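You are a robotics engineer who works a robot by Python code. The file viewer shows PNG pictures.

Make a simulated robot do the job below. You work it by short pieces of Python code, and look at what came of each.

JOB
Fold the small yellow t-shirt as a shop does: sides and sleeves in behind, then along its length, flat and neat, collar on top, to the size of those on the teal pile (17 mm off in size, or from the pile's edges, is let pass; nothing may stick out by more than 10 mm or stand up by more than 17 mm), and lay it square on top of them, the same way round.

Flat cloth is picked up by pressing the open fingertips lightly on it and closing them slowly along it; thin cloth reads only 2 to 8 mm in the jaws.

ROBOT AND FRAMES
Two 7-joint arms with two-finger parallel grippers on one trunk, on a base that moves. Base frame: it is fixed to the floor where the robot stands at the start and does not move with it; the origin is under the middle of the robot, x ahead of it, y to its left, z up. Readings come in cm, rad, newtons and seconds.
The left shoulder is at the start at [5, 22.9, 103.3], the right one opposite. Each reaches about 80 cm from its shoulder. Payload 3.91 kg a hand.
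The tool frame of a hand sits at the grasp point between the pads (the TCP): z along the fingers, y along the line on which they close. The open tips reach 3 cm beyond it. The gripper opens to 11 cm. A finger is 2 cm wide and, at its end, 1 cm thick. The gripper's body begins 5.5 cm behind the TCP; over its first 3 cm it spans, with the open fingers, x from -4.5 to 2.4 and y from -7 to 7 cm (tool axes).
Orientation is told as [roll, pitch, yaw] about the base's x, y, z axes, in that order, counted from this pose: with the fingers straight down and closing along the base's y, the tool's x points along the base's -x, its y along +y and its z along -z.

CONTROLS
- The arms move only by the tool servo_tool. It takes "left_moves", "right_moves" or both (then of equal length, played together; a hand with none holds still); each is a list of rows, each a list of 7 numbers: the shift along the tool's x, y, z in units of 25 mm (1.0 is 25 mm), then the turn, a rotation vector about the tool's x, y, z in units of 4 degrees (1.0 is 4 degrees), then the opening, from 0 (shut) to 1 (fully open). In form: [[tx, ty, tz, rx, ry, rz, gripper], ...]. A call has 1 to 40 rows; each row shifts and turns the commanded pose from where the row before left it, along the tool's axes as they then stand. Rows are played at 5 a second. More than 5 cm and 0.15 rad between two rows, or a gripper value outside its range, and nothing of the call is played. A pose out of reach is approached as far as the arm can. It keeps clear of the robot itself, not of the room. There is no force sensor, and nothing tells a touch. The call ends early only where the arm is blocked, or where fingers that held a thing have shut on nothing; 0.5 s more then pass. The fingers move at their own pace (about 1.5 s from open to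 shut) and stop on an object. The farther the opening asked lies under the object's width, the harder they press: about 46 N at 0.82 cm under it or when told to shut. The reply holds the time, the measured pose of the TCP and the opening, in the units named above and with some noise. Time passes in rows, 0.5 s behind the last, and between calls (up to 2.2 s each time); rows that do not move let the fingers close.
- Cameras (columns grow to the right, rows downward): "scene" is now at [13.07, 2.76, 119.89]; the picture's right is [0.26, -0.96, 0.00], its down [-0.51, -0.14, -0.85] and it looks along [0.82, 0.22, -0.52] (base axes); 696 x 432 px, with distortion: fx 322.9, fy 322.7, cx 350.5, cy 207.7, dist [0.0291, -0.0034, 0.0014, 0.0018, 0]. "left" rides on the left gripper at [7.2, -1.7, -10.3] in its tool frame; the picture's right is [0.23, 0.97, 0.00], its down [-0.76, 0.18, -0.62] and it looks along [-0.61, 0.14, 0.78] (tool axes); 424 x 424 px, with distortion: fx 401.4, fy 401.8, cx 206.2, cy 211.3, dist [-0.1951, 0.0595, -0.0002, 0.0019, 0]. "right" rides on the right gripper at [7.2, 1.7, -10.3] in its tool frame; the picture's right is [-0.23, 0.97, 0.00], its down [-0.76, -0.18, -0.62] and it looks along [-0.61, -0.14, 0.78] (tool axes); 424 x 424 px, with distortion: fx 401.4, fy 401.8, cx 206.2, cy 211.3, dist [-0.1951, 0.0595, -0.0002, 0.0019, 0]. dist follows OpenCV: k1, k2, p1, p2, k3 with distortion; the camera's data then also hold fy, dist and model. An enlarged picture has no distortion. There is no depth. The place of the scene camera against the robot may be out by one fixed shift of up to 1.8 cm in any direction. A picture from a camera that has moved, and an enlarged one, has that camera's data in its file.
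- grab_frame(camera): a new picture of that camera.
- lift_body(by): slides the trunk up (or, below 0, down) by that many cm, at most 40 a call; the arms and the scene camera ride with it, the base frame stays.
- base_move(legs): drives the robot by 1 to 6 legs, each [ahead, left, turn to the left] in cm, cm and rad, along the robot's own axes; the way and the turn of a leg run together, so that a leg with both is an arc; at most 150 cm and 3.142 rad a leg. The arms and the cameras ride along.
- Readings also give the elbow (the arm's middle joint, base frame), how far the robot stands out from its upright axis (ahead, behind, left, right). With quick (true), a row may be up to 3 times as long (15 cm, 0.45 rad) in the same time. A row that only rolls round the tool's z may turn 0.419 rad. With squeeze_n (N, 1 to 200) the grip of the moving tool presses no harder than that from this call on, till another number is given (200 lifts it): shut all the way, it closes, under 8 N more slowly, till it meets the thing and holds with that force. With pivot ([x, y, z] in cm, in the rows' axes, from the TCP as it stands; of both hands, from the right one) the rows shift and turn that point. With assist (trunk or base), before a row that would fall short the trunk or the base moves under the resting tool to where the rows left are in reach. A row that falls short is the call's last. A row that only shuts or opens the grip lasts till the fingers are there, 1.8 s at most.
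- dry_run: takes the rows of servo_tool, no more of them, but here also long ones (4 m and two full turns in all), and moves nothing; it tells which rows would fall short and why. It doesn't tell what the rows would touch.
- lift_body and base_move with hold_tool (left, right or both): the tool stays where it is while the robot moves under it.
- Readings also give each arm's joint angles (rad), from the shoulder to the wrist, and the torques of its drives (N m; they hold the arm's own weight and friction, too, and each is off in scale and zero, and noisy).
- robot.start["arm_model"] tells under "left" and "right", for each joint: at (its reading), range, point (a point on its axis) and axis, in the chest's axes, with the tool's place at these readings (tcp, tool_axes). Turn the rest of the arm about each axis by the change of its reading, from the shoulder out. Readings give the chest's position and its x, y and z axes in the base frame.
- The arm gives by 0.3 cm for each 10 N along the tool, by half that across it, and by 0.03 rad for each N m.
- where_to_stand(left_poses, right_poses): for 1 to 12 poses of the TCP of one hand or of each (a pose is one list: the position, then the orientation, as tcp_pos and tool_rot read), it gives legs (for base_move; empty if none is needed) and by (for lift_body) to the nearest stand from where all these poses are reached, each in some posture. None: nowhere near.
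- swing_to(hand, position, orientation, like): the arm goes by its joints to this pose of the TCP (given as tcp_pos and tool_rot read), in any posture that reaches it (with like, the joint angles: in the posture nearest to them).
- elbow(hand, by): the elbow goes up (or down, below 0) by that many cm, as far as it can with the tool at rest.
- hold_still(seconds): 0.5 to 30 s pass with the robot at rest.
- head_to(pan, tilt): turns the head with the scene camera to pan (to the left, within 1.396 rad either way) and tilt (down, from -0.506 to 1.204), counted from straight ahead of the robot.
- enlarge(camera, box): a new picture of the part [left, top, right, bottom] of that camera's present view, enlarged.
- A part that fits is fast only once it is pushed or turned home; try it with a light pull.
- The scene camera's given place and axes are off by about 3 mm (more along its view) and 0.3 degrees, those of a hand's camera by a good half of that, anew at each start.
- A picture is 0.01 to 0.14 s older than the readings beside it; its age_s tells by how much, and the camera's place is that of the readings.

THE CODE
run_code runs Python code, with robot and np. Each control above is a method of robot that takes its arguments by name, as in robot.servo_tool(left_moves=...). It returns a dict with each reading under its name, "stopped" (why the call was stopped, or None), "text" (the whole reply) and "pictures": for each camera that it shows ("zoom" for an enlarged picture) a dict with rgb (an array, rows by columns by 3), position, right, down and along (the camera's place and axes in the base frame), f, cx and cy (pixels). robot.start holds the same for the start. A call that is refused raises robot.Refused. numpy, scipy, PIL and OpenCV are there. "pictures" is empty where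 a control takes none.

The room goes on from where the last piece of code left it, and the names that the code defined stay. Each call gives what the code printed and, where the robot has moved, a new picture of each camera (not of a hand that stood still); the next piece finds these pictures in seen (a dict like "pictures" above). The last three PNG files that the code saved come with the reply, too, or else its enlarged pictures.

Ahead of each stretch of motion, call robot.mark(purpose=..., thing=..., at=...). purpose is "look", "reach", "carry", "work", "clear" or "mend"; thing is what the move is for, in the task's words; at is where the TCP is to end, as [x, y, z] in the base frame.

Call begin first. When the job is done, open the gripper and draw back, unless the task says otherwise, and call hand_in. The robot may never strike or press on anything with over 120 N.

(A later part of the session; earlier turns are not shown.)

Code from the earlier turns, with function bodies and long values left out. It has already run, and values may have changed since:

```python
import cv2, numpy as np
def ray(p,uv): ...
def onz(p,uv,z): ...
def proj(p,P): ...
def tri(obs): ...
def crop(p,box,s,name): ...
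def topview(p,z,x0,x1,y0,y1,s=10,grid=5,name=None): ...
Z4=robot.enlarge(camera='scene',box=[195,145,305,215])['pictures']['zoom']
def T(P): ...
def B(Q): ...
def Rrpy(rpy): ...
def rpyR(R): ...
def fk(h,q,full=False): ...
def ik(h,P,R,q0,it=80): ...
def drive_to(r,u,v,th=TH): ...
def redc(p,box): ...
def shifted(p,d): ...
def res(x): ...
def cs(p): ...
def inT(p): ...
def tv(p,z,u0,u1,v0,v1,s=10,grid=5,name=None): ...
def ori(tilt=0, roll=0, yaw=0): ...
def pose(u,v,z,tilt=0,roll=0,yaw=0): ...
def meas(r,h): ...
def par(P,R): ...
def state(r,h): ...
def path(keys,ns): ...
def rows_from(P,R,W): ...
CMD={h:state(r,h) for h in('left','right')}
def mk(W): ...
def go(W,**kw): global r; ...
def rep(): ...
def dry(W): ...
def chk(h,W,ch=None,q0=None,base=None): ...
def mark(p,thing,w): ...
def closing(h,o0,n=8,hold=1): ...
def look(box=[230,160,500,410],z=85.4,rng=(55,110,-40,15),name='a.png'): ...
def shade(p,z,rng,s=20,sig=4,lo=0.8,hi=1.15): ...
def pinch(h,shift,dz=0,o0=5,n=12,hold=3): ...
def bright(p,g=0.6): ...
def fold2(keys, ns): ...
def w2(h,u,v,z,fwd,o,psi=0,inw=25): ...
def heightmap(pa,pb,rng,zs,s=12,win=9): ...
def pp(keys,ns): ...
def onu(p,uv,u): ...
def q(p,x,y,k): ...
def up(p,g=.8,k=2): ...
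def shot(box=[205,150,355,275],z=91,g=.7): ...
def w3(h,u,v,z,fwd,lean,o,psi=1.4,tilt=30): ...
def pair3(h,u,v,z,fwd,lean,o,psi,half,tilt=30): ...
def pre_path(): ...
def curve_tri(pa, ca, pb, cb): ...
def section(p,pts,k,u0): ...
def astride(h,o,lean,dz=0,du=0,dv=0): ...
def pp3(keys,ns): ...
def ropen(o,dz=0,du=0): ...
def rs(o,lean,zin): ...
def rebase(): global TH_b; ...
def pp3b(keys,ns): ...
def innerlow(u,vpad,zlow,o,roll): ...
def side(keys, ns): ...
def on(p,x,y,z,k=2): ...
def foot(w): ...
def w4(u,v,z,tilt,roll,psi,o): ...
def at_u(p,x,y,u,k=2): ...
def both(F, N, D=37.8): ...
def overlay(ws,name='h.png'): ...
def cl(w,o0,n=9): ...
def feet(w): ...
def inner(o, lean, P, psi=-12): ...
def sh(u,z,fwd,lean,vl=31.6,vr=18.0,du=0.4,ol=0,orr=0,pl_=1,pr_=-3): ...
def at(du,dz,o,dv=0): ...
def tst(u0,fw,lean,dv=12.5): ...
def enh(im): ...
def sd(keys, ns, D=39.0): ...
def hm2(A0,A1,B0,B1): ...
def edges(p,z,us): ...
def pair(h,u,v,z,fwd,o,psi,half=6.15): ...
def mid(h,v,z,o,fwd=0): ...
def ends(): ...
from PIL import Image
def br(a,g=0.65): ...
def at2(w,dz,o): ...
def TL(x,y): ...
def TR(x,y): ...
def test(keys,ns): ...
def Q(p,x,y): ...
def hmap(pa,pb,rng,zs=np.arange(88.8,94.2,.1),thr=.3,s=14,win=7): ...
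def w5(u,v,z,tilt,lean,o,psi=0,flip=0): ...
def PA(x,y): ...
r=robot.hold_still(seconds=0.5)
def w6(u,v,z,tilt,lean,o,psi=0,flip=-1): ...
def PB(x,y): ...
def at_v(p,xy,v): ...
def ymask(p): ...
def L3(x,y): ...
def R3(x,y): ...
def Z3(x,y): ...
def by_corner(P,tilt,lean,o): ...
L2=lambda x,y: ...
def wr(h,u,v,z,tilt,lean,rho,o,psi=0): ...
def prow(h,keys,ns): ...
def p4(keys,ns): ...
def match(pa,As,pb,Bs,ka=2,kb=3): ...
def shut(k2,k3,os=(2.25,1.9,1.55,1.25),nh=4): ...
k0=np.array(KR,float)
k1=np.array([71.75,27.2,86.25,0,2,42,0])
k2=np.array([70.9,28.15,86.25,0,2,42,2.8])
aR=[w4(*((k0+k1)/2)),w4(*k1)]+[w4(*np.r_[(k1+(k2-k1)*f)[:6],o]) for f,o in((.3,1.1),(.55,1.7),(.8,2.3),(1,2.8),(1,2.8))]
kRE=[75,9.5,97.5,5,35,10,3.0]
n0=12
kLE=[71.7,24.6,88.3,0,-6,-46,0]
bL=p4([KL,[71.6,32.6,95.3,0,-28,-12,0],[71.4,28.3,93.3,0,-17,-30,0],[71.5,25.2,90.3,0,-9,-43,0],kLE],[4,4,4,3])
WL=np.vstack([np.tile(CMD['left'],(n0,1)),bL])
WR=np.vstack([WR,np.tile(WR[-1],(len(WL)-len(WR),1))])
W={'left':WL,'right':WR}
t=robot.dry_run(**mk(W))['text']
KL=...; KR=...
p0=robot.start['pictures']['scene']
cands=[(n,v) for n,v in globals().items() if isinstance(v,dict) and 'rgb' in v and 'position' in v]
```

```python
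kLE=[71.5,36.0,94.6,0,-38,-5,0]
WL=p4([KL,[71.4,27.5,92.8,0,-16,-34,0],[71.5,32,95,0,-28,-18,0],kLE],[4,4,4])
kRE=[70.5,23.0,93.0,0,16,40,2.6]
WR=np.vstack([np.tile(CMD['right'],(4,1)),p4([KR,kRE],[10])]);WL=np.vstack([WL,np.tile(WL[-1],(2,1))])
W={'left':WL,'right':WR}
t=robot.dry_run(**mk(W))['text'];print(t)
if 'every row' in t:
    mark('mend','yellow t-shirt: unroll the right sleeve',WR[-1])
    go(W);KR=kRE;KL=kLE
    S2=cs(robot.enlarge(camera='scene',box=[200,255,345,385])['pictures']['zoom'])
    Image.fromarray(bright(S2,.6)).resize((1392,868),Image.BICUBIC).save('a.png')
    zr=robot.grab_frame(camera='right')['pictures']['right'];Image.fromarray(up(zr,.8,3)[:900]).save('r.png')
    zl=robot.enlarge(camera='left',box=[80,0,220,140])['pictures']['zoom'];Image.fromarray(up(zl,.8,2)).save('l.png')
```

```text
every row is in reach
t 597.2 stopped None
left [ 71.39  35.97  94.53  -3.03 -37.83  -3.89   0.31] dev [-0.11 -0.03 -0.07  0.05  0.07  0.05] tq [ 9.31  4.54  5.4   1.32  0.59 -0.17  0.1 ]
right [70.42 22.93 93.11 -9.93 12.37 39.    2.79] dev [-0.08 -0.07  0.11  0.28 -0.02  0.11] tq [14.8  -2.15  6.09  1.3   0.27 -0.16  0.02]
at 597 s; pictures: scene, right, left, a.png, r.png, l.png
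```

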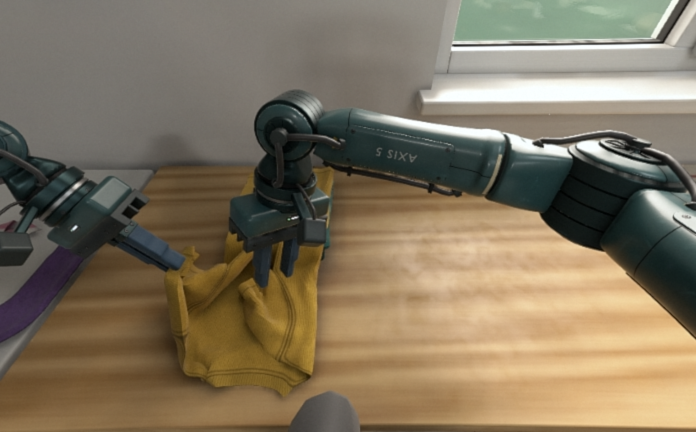

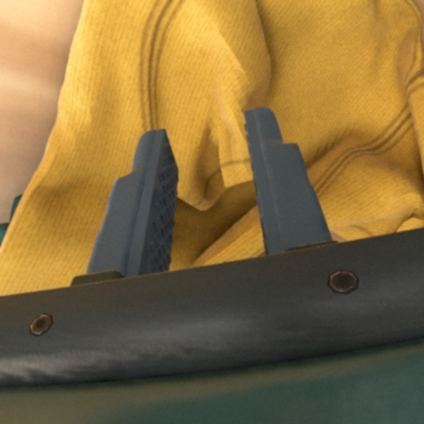

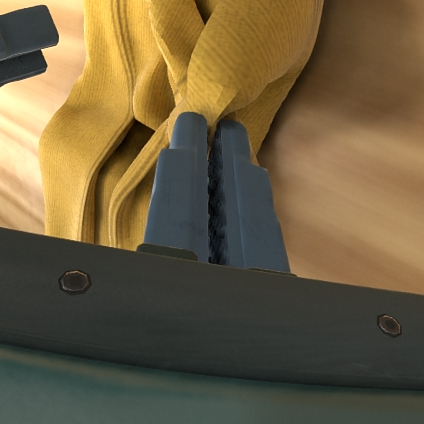

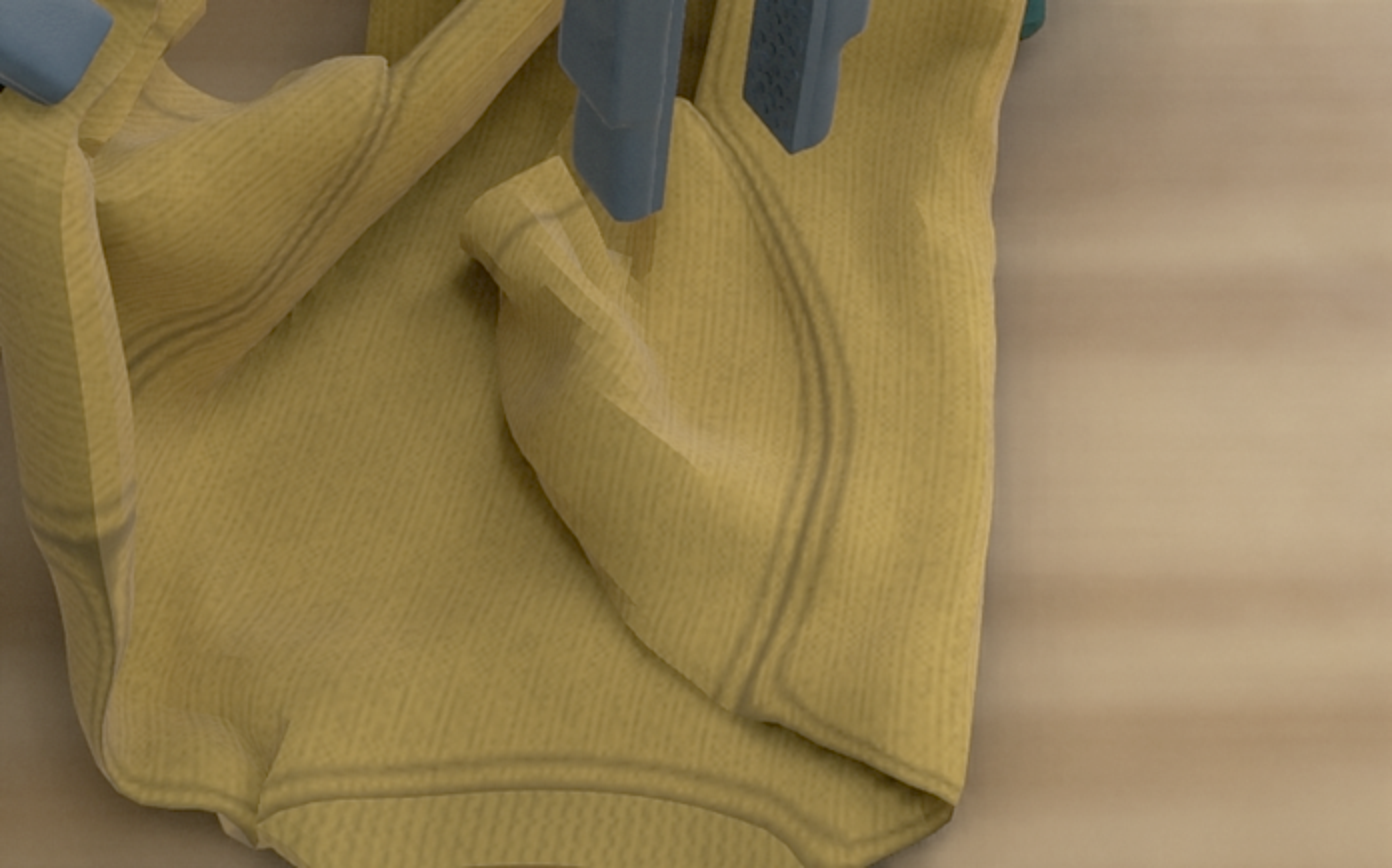

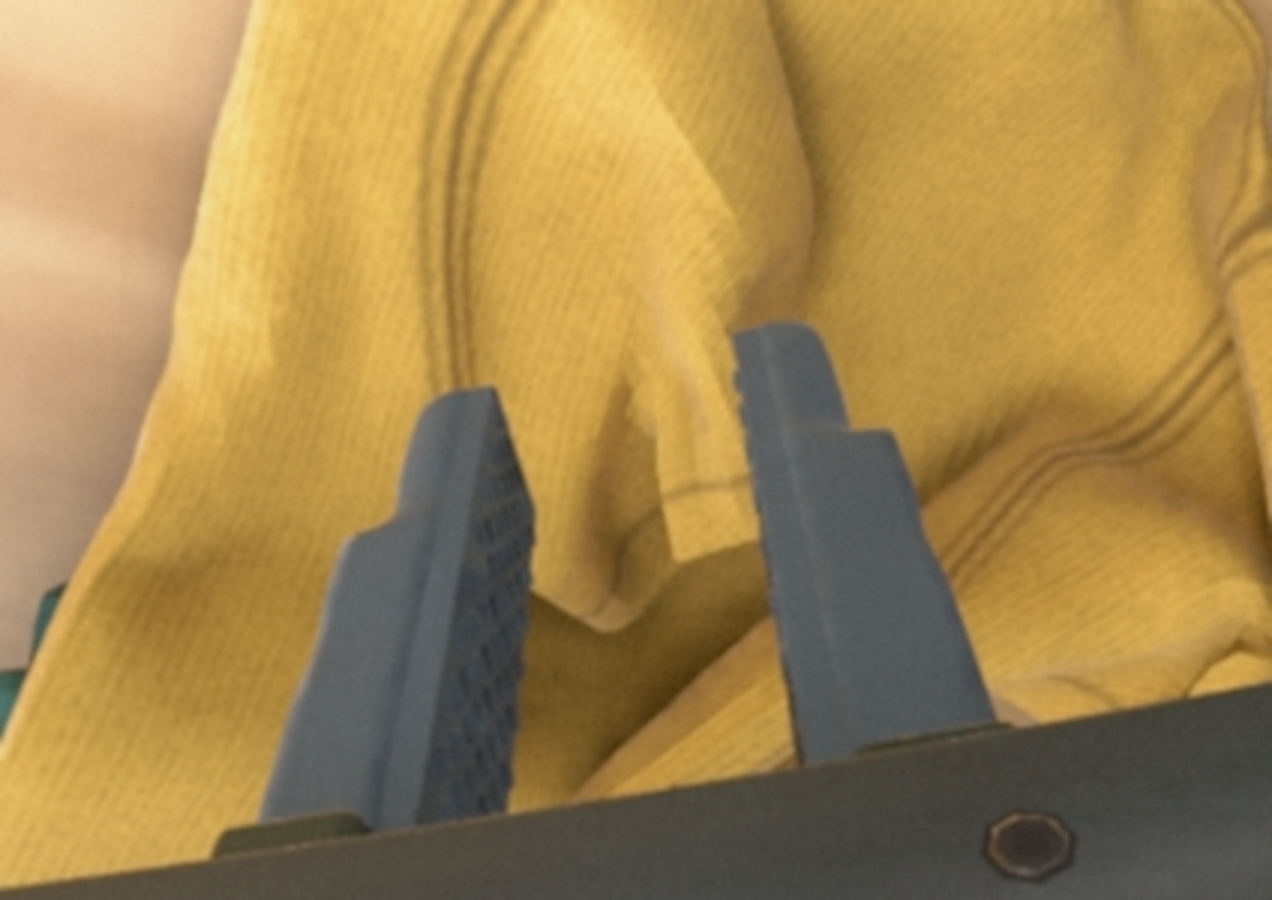

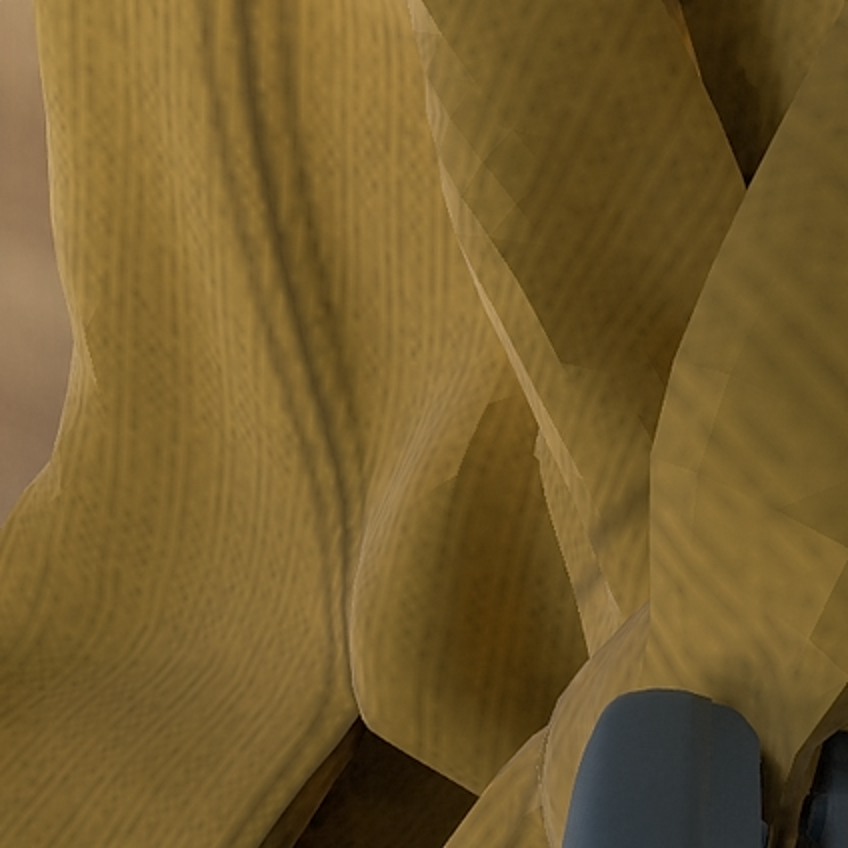

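```python
F=[('cuff ridge',[Q(S2,559,157),R3(674,561)]),('stitch ridge',[Q(S2,582,207),R3(662,496)]),('notch',[Q(S2,625,257),R3(627,413)]),('ridge mid',[Q(S2,600,390),R3(728,208)]),('ridge root',[Q(S2,700,470),R3(640,60)]),('roll edge',[Q(S2,505,420),R3(812,200)])]
for n,obs in F:
    X,e=tri(obs);print(n,np.round(T(X),1),np.round(e,1))
Image.fromarray(tv(S2,86.8,58,80,15,37,44,1)).save('b.png')
```

```text
cuff ridge [74.9 28.6 86.5] [2.4 1.9]
stitch ridge [73.8 27.9 86. ] [2.4 1.8]
notch [72.5 26.5 85.8] [4.3 3.4]
ridge mid [68.  25.8 87.6] [6.8 5.8]
ridge root [66.4 23.4 87.2] [6.5 5.7]
roll edge [67.4 27.5 87.2] [12.2  9.9]
at 597 s; pictures: b.png
```

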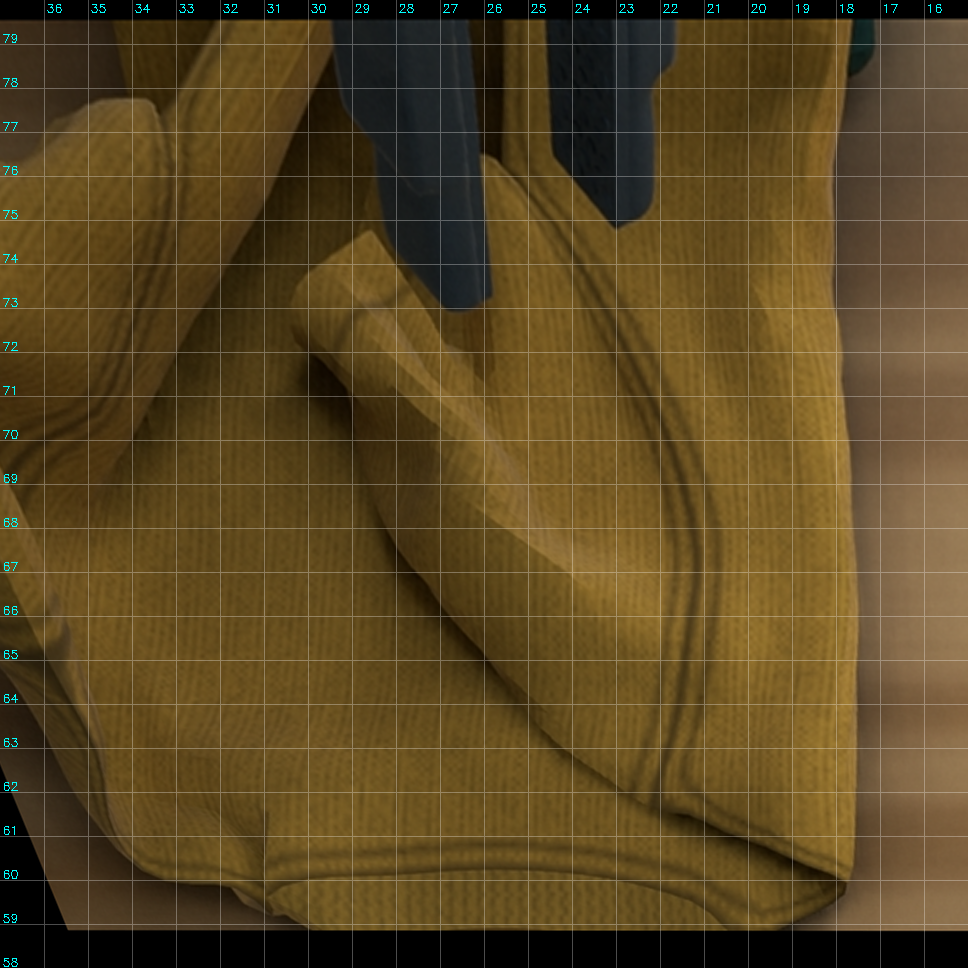

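```python
k1=[71.9,27.0,88.8,0,5,44,2.6];k2=[72.2,27.5,85.8,0,3,45,2.6];k3=[71.75,27.95,85.85,0,3,45,0]
rows=np.vstack([p4([KR,k1,k2],[5,4]),w4(*k2),shut(k2,k3)])
t=robot.dry_run(**mk({'right':rows}))['text'];print(t)
if 'every row' in t:
    go({'right':rows});KR=k3
    if state(r,'right')[6]>0.15:
        kRE=[71.8,24.6,92.0,0,14,35,0]
        go({'right':p4([KR,[71.8,27.2,88.6,0,6,43,0],kRE],[4,5])});KR=kRE
    S2=cs(robot.enlarge(camera='scene',box=[200,245,345,385])['pictures']['zoom'])
    Image.fromarray(bright(S2,.6)).resize((1392,868),Image.BICUBIC).save('a.png')
    zr=robot.grab_frame(camera='right')['pictures']['right'];Image.fromarray(up(zr,.8,3)[:900]).save('r.png')
    zl=robot.enlarge(camera='left',box=[0,0,220,220])['pictures']['zoom'];Image.fromarray(up(zl,.8,2)).save('l.png')
```

```text
every row is in reach
t 602.3 stopped None
left [ 71.39  35.96  94.53  -3.03 -37.83  -3.89   0.31] dev [-0.11 -0.04 -0.07  0.05  0.07  0.05] tq [ 9.2   5.21  5.25  1.17  0.58 -0.19  0.08]
right [71.61 27.86 86.03 -1.94  2.27 44.89  0.34] dev [-0.14 -0.09  0.18  0.18  0.15 -0.07] tq [14.03 -2.48  5.09  1.48  0.04 -0.02  0.08]
t 604.5 stopped None
left [ 71.39  35.96  94.53  -3.03 -37.83  -3.89   0.31] dev [-0.11 -0.04 -0.07  0.05  0.07  0.05] tq [ 9.    4.72  5.46  1.38  0.58 -0.18  0.05]
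right [71.72 24.53 92.17 -7.97 11.66 34.38  0.34] dev [-0.08 -0.07  0.17  0.    0.12  0.19] tq [14.14 -1.61  5.81  1.67  0.1  -0.23  0.1 ]
at 605 s; pictures: scene, right, a.png, r.png, l.png
```

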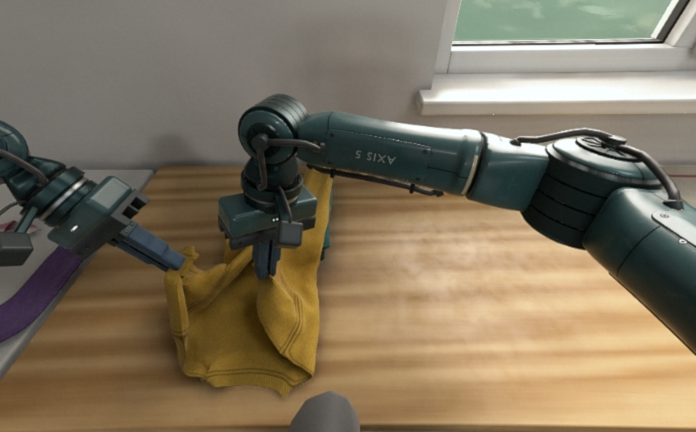

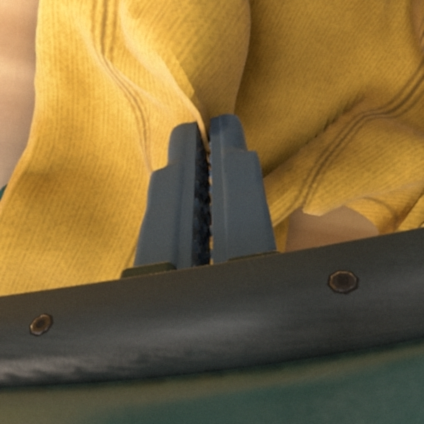

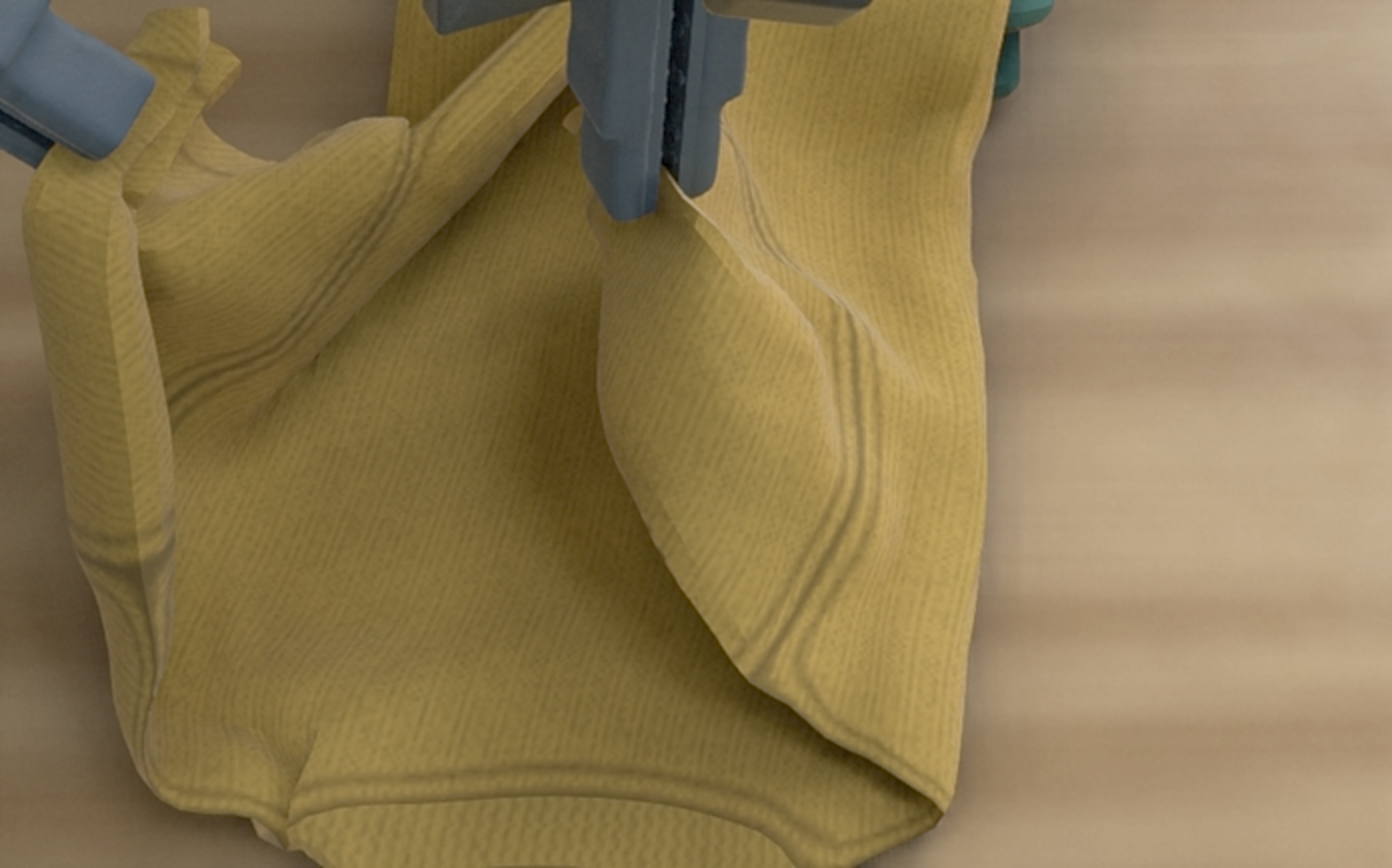

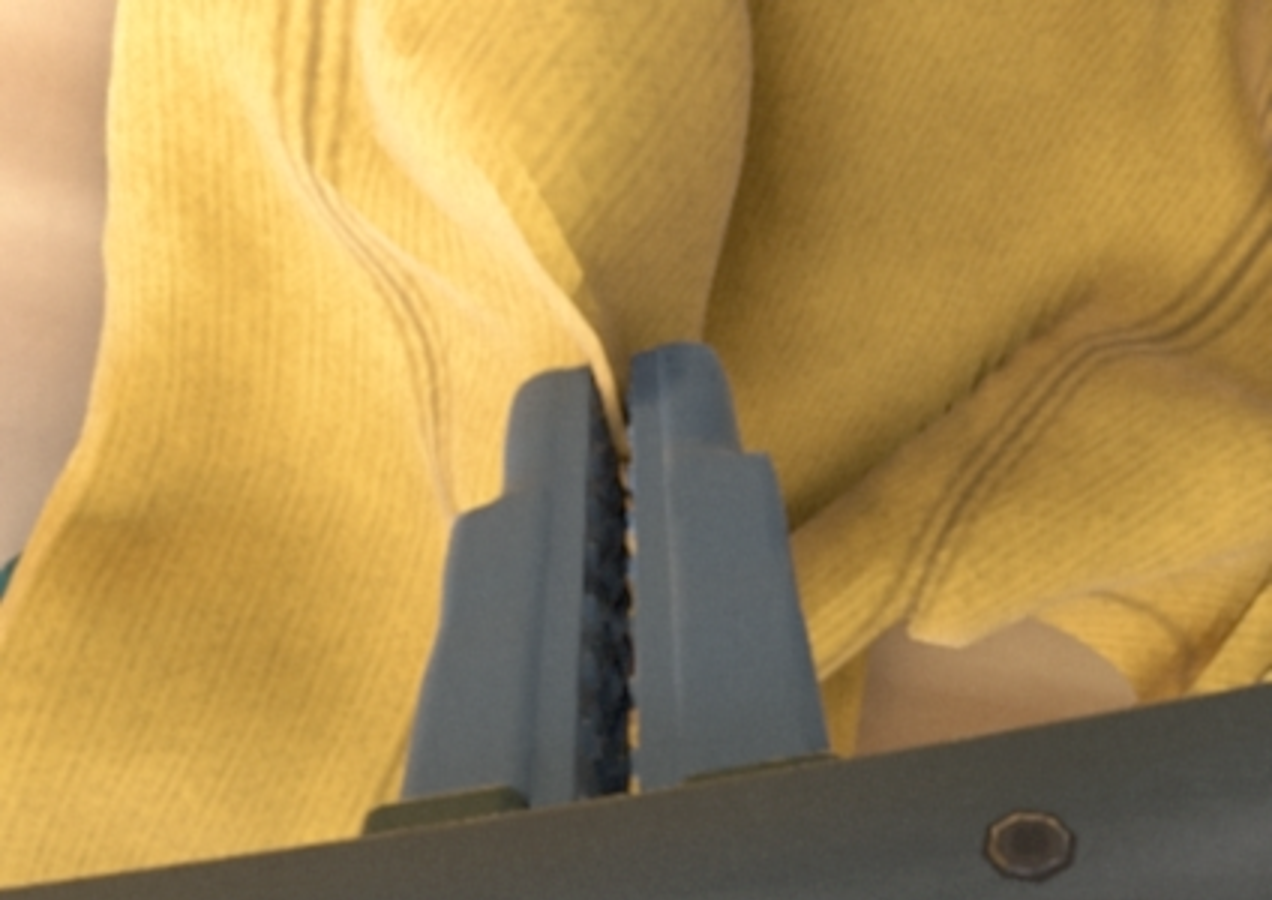

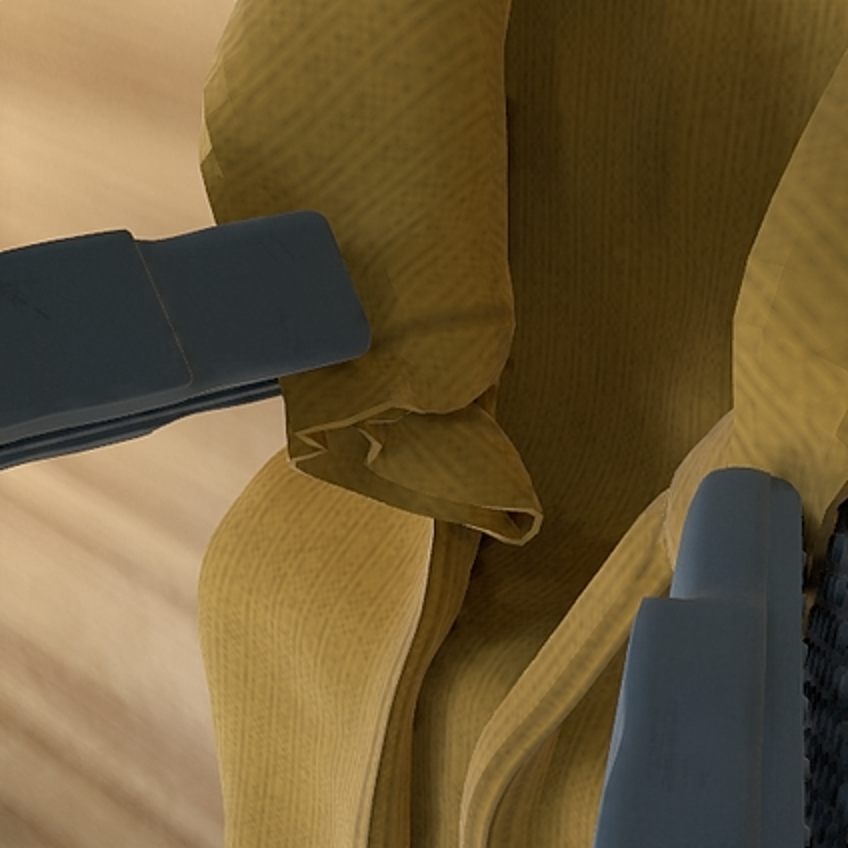

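```python
kRE=[70.3,28.0,91.6,0,45,45,0]
rows=p4([KR,kRE],[7])
t=robot.dry_run(**mk({'right':rows}))['text'];print(t)
if 'every row' in t:
    go({'right':rows});KR=kRE
    S2=cs(robot.enlarge(camera='scene',box=[180,245,345,385])['pictures']['zoom'])
    Image.fromarray(bright(S2,.6)).resize((1392,868),Image.BICUBIC).save('a.png')
    zr=robot.grab_frame(camera='right')['pictures']['right'];Image.fromarray(up(zr,.8,3)[:900]).save('r.png')
    zl=robot.enlarge(camera='left',box=[0,0,220,220])['pictures']['zoom'];Image.fromarray(up(zl,.8,2)).save('l.png')
```

```text
every row is in reach
t 606.5 stopped None
left [ 71.39  35.96  94.53  -3.03 -37.83  -3.89   0.31] dev [-0.11 -0.04 -0.07  0.05  0.07  0.05] tq [ 8.73  4.57  5.39  1.2   0.6  -0.18  0.08]
right [ 70.24  27.89  91.72 -29.81  35.31  35.23   0.31] dev [-0.06 -0.11  0.12  0.19  0.04 -0.04] tq [15.33 -3.78  5.05  3.16  0.76 -0.09  0.1 ]
at 607 s; pictures: scene, right, a.png, r.png, l.png
```

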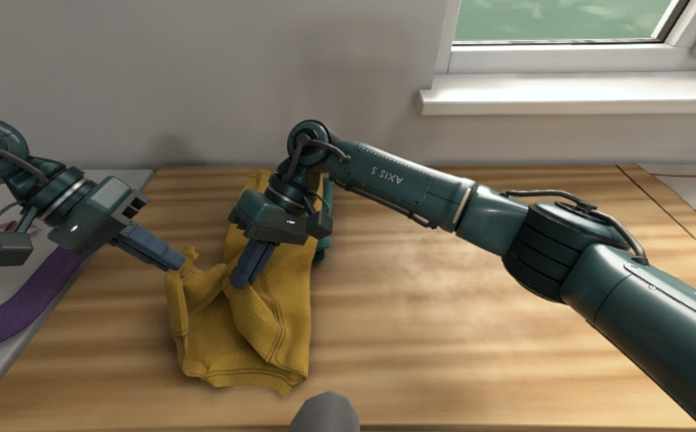

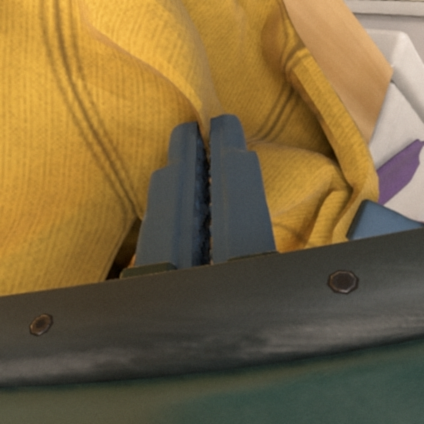

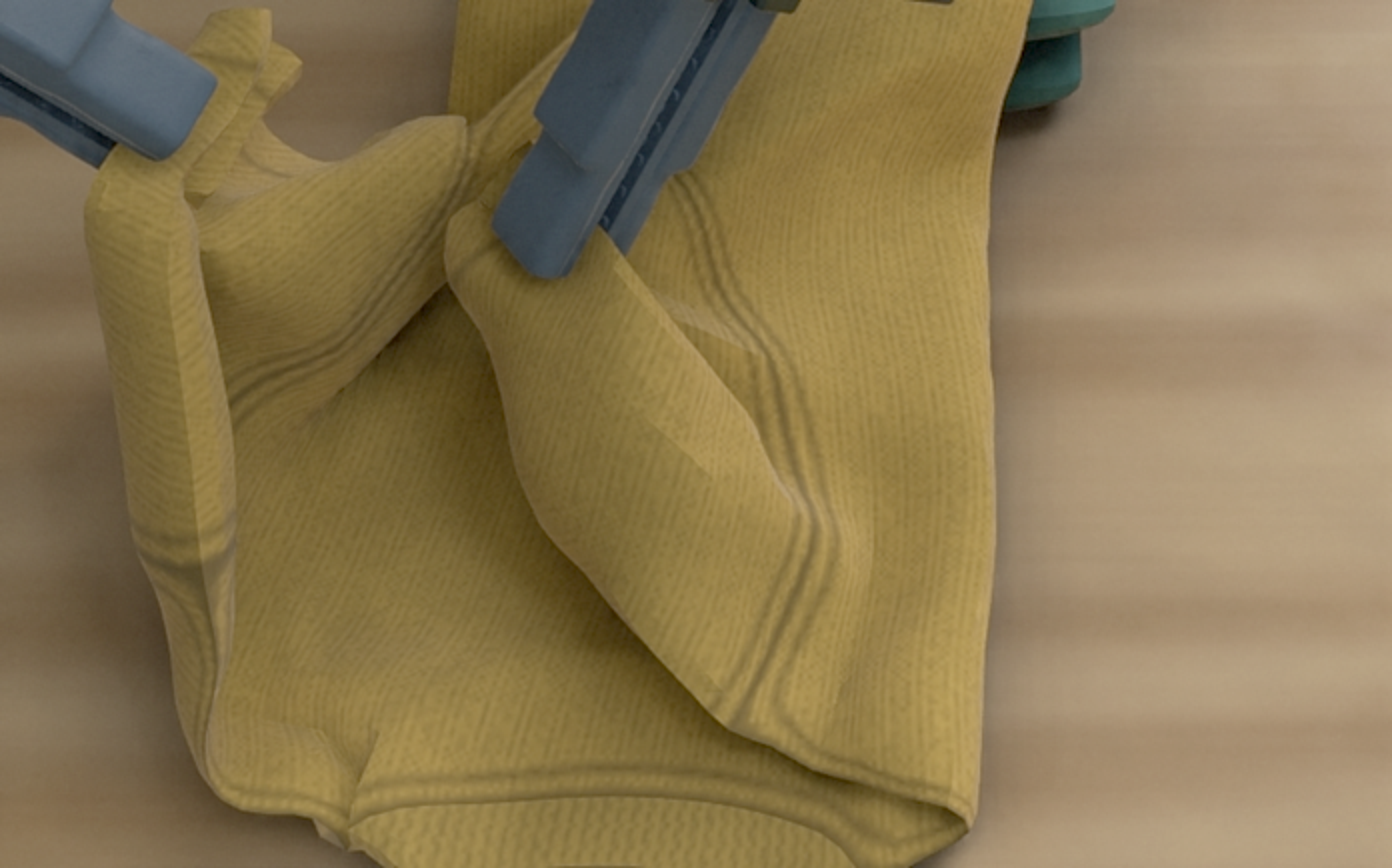

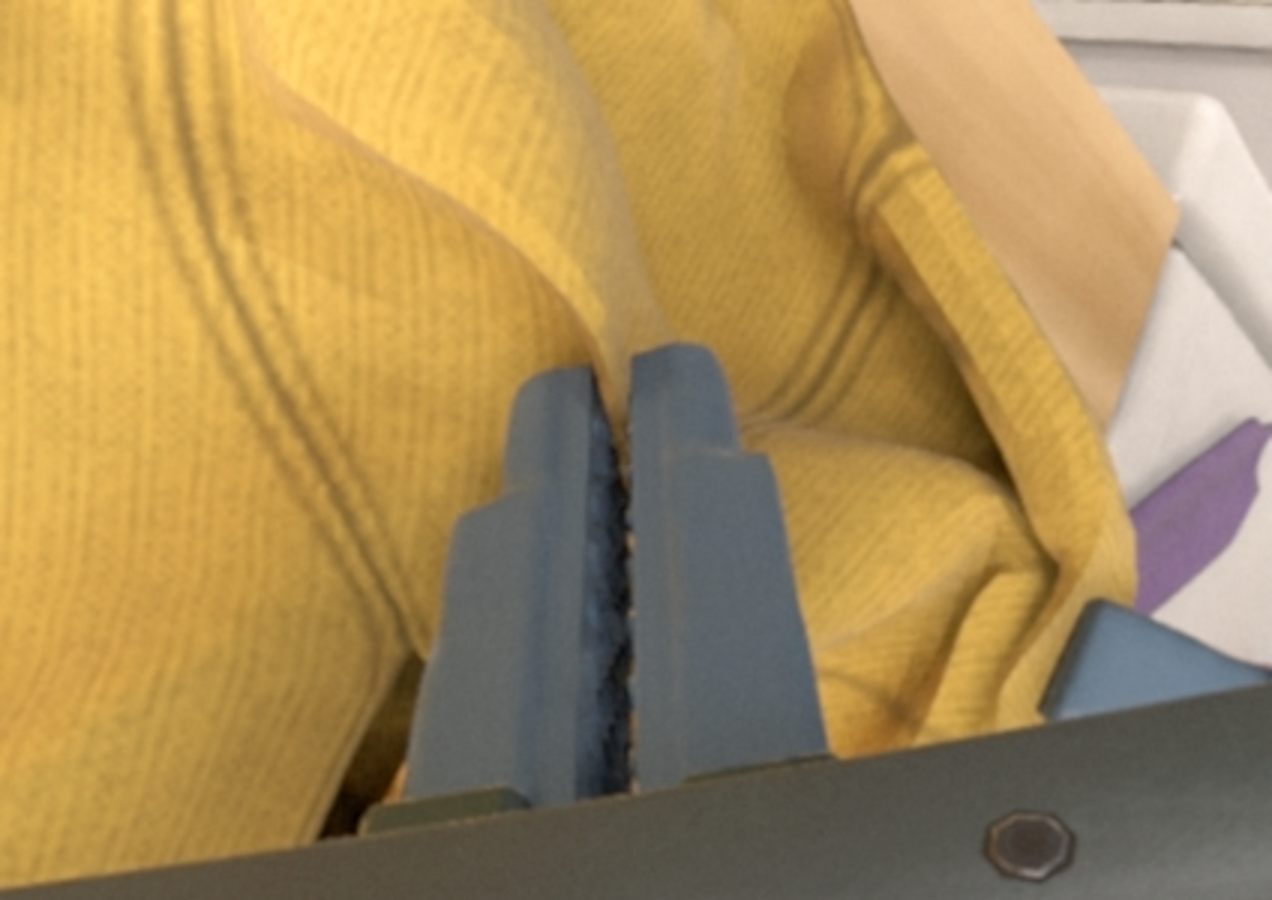

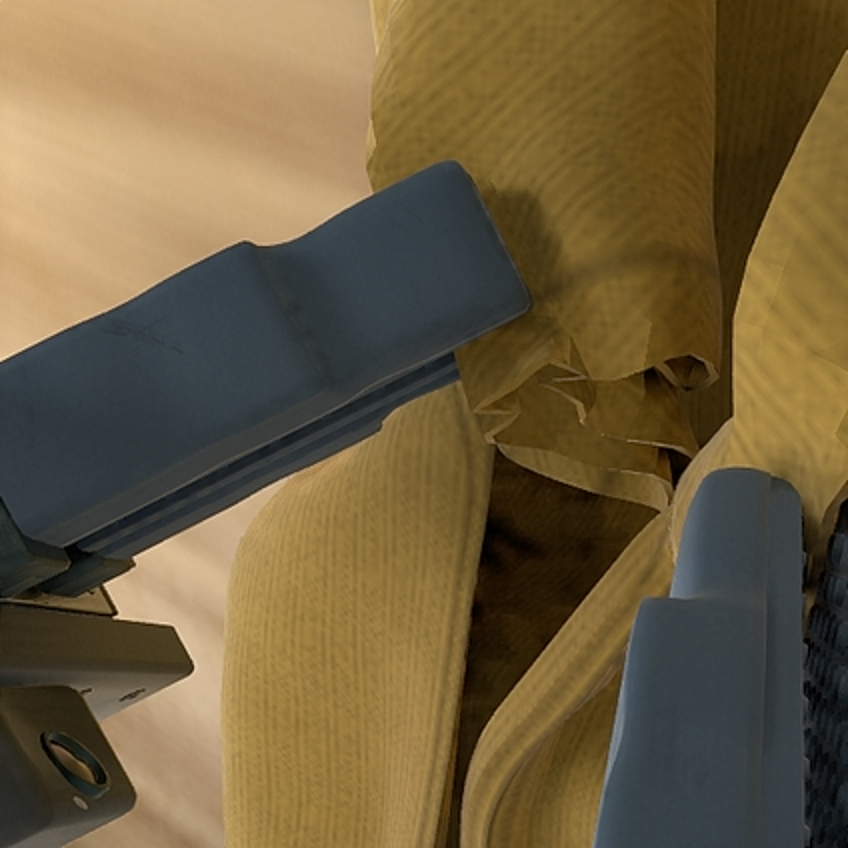

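```python
kRE=[73.0,25.4,87.3,0,29,42,0]
rows=p4([KR,[70.5,27.8,89.7,0,42,45,0],[71.6,26.7,88.2,0,35,44,0],kRE],[3,3,4])
t=robot.dry_run(**mk({'right':rows}))['text'];print(t)
if 'every row' in t:
    go({'right':rows});KR=kRE
    S2=cs(robot.enlarge(camera='scene',box=[180,245,345,385])['pictures']['zoom'])
    Image.fromarray(bright(S2,.6)).resize((1392,868),Image.BICUBIC).save('a.png')
    zr=robot.grab_frame(camera='right')['pictures']['right'];Image.fromarray(up(zr,.8,3)[:900]).save('r.png')
    zl=robot.enlarge(camera='left',box=[0,0,220,220])['pictures']['zoom'];Image.fromarray(up(zl,.8,2)).save('l.png')
```

```text
every row is in reach
t 608.9 stopped None
left [ 71.39  35.95  94.54  -3.03 -37.83  -3.89   0.31] dev [-0.11 -0.05 -0.06  0.05  0.07  0.05] tq [ 8.71  5.05  5.09  1.13  0.59 -0.13  0.06]
right [ 72.93  25.27  87.5  -18.96  22.66  38.14   0.31] dev [-0.07 -0.13  0.2  -0.04  0.27 -0.08] tq [15.59 -2.53  5.17  2.52  0.33 -0.2   0.1 ]
at 609 s; pictures: scene, right, a.png, r.png, l.png
```

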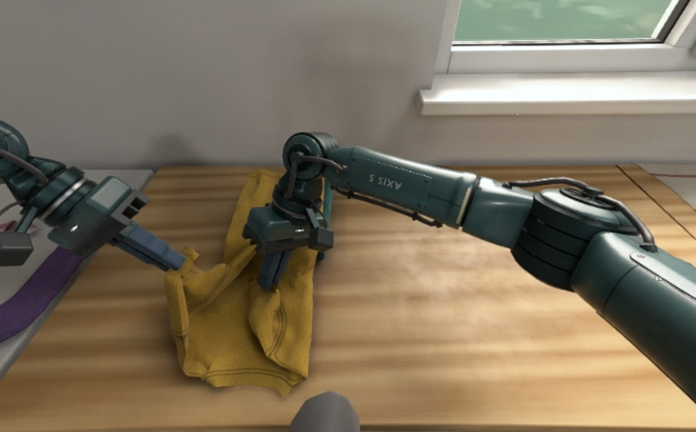

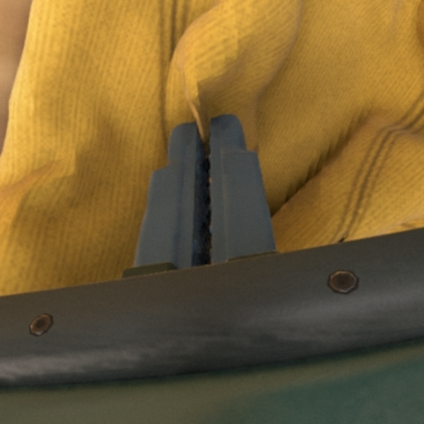

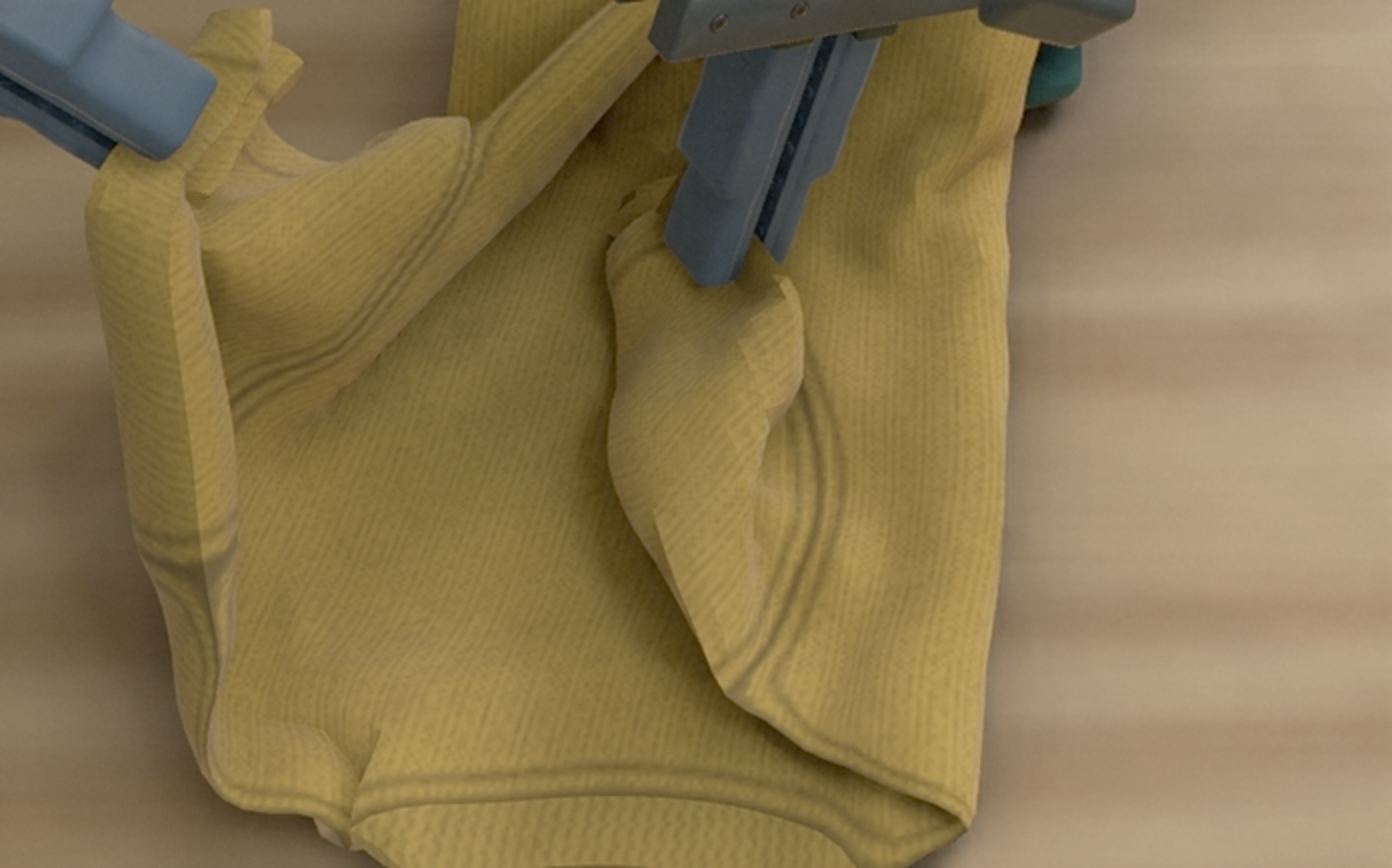

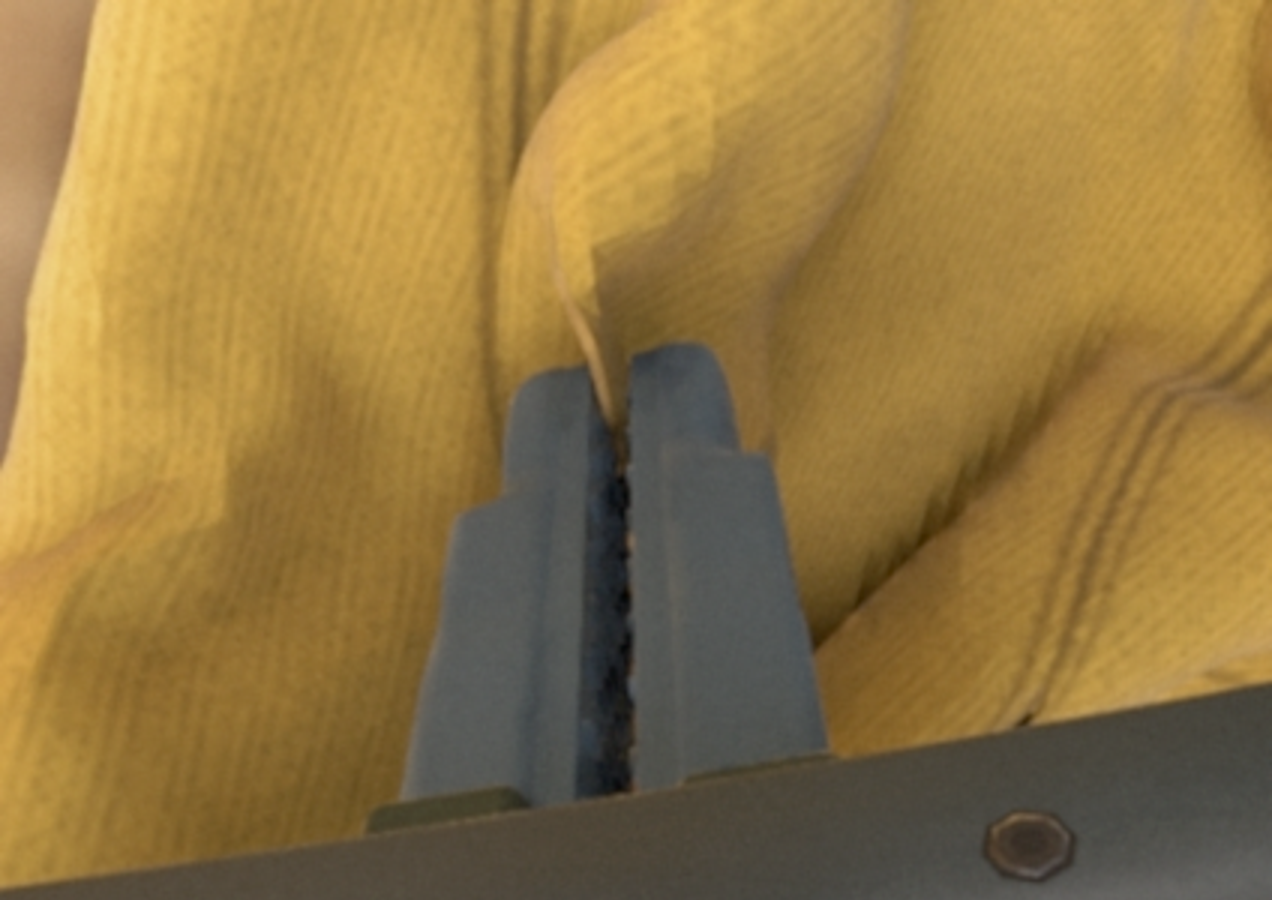

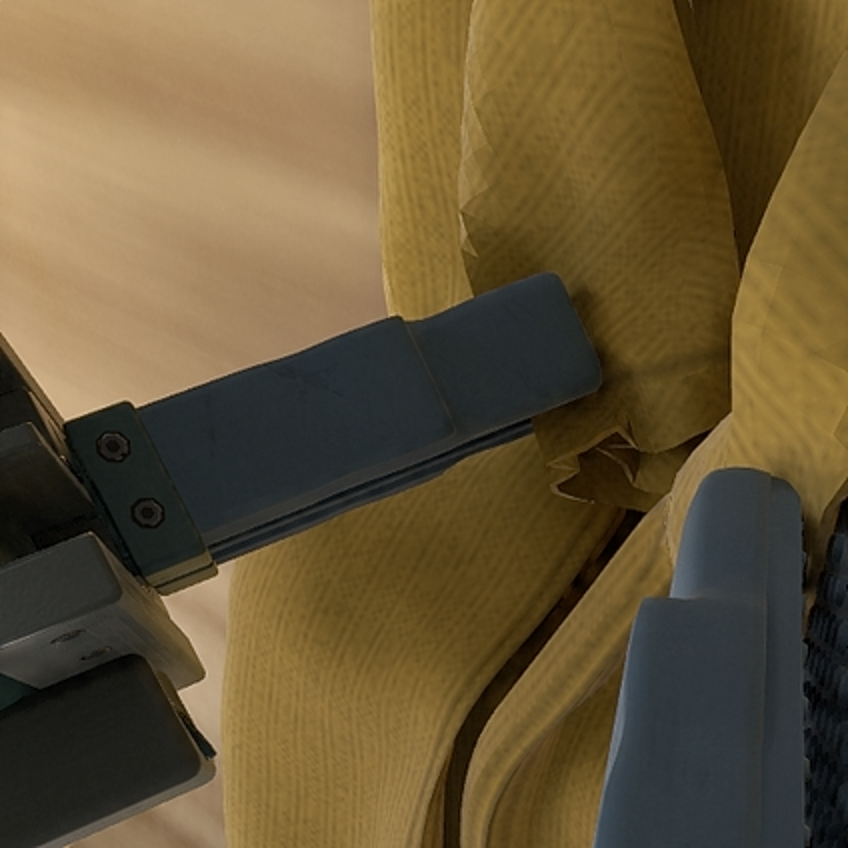

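```python
k0=np.array(KR,float);k1=np.array([72.6,25.85,87.7,0,29,42,2.0])
aR=[w4(*np.r_[(k0+(k1-k0)*f)[:6],o]) for f,o in((.3,1.0),(.65,1.5),(1,2.0),(1,2.0))]
kRE=[72.5,24.3,93.5,0,18,25,2.4]
rows=np.vstack([aR,p4([k1,[73.3,24.7,90.3,0,26,38,2.2],kRE],[3,4])])
go({'right':rows});KR=kRE
S2=cs(robot.enlarge(camera='scene',box=[200,255,345,385])['pictures']['zoom'])
Image.fromarray(bright(S2,.6)).resize((1392,868),Image.BICUBIC).save('a.png')
zr=robot.grab_frame(camera='right')['pictures']['right'];Image.fromarray(up(zr,.8,3)[:900]).save('r.png')
zl=robot.enlarge(camera='left',box=[80,0,220,140])['pictures']['zoom'];Image.fromarray(up(zl,.8,2)).save('l.png')
```

```text
t 611.6 stopped None
left [ 71.39  35.96  94.53  -3.03 -37.83  -3.89   0.31] dev [-0.11 -0.04 -0.07  0.05  0.07  0.05] tq [ 8.88  4.77  5.11  1.07  0.59 -0.14  0.03]
right [72.39 24.26 93.63 -7.46 16.42 23.79  2.28] dev [-0.11 -0.04  0.13  0.04  0.01 -0.13] tq [14.63 -1.9   5.91  1.41  0.23 -0.14  0.02]
at 612 s; pictures: scene, right, a.png, r.png, l.png
```

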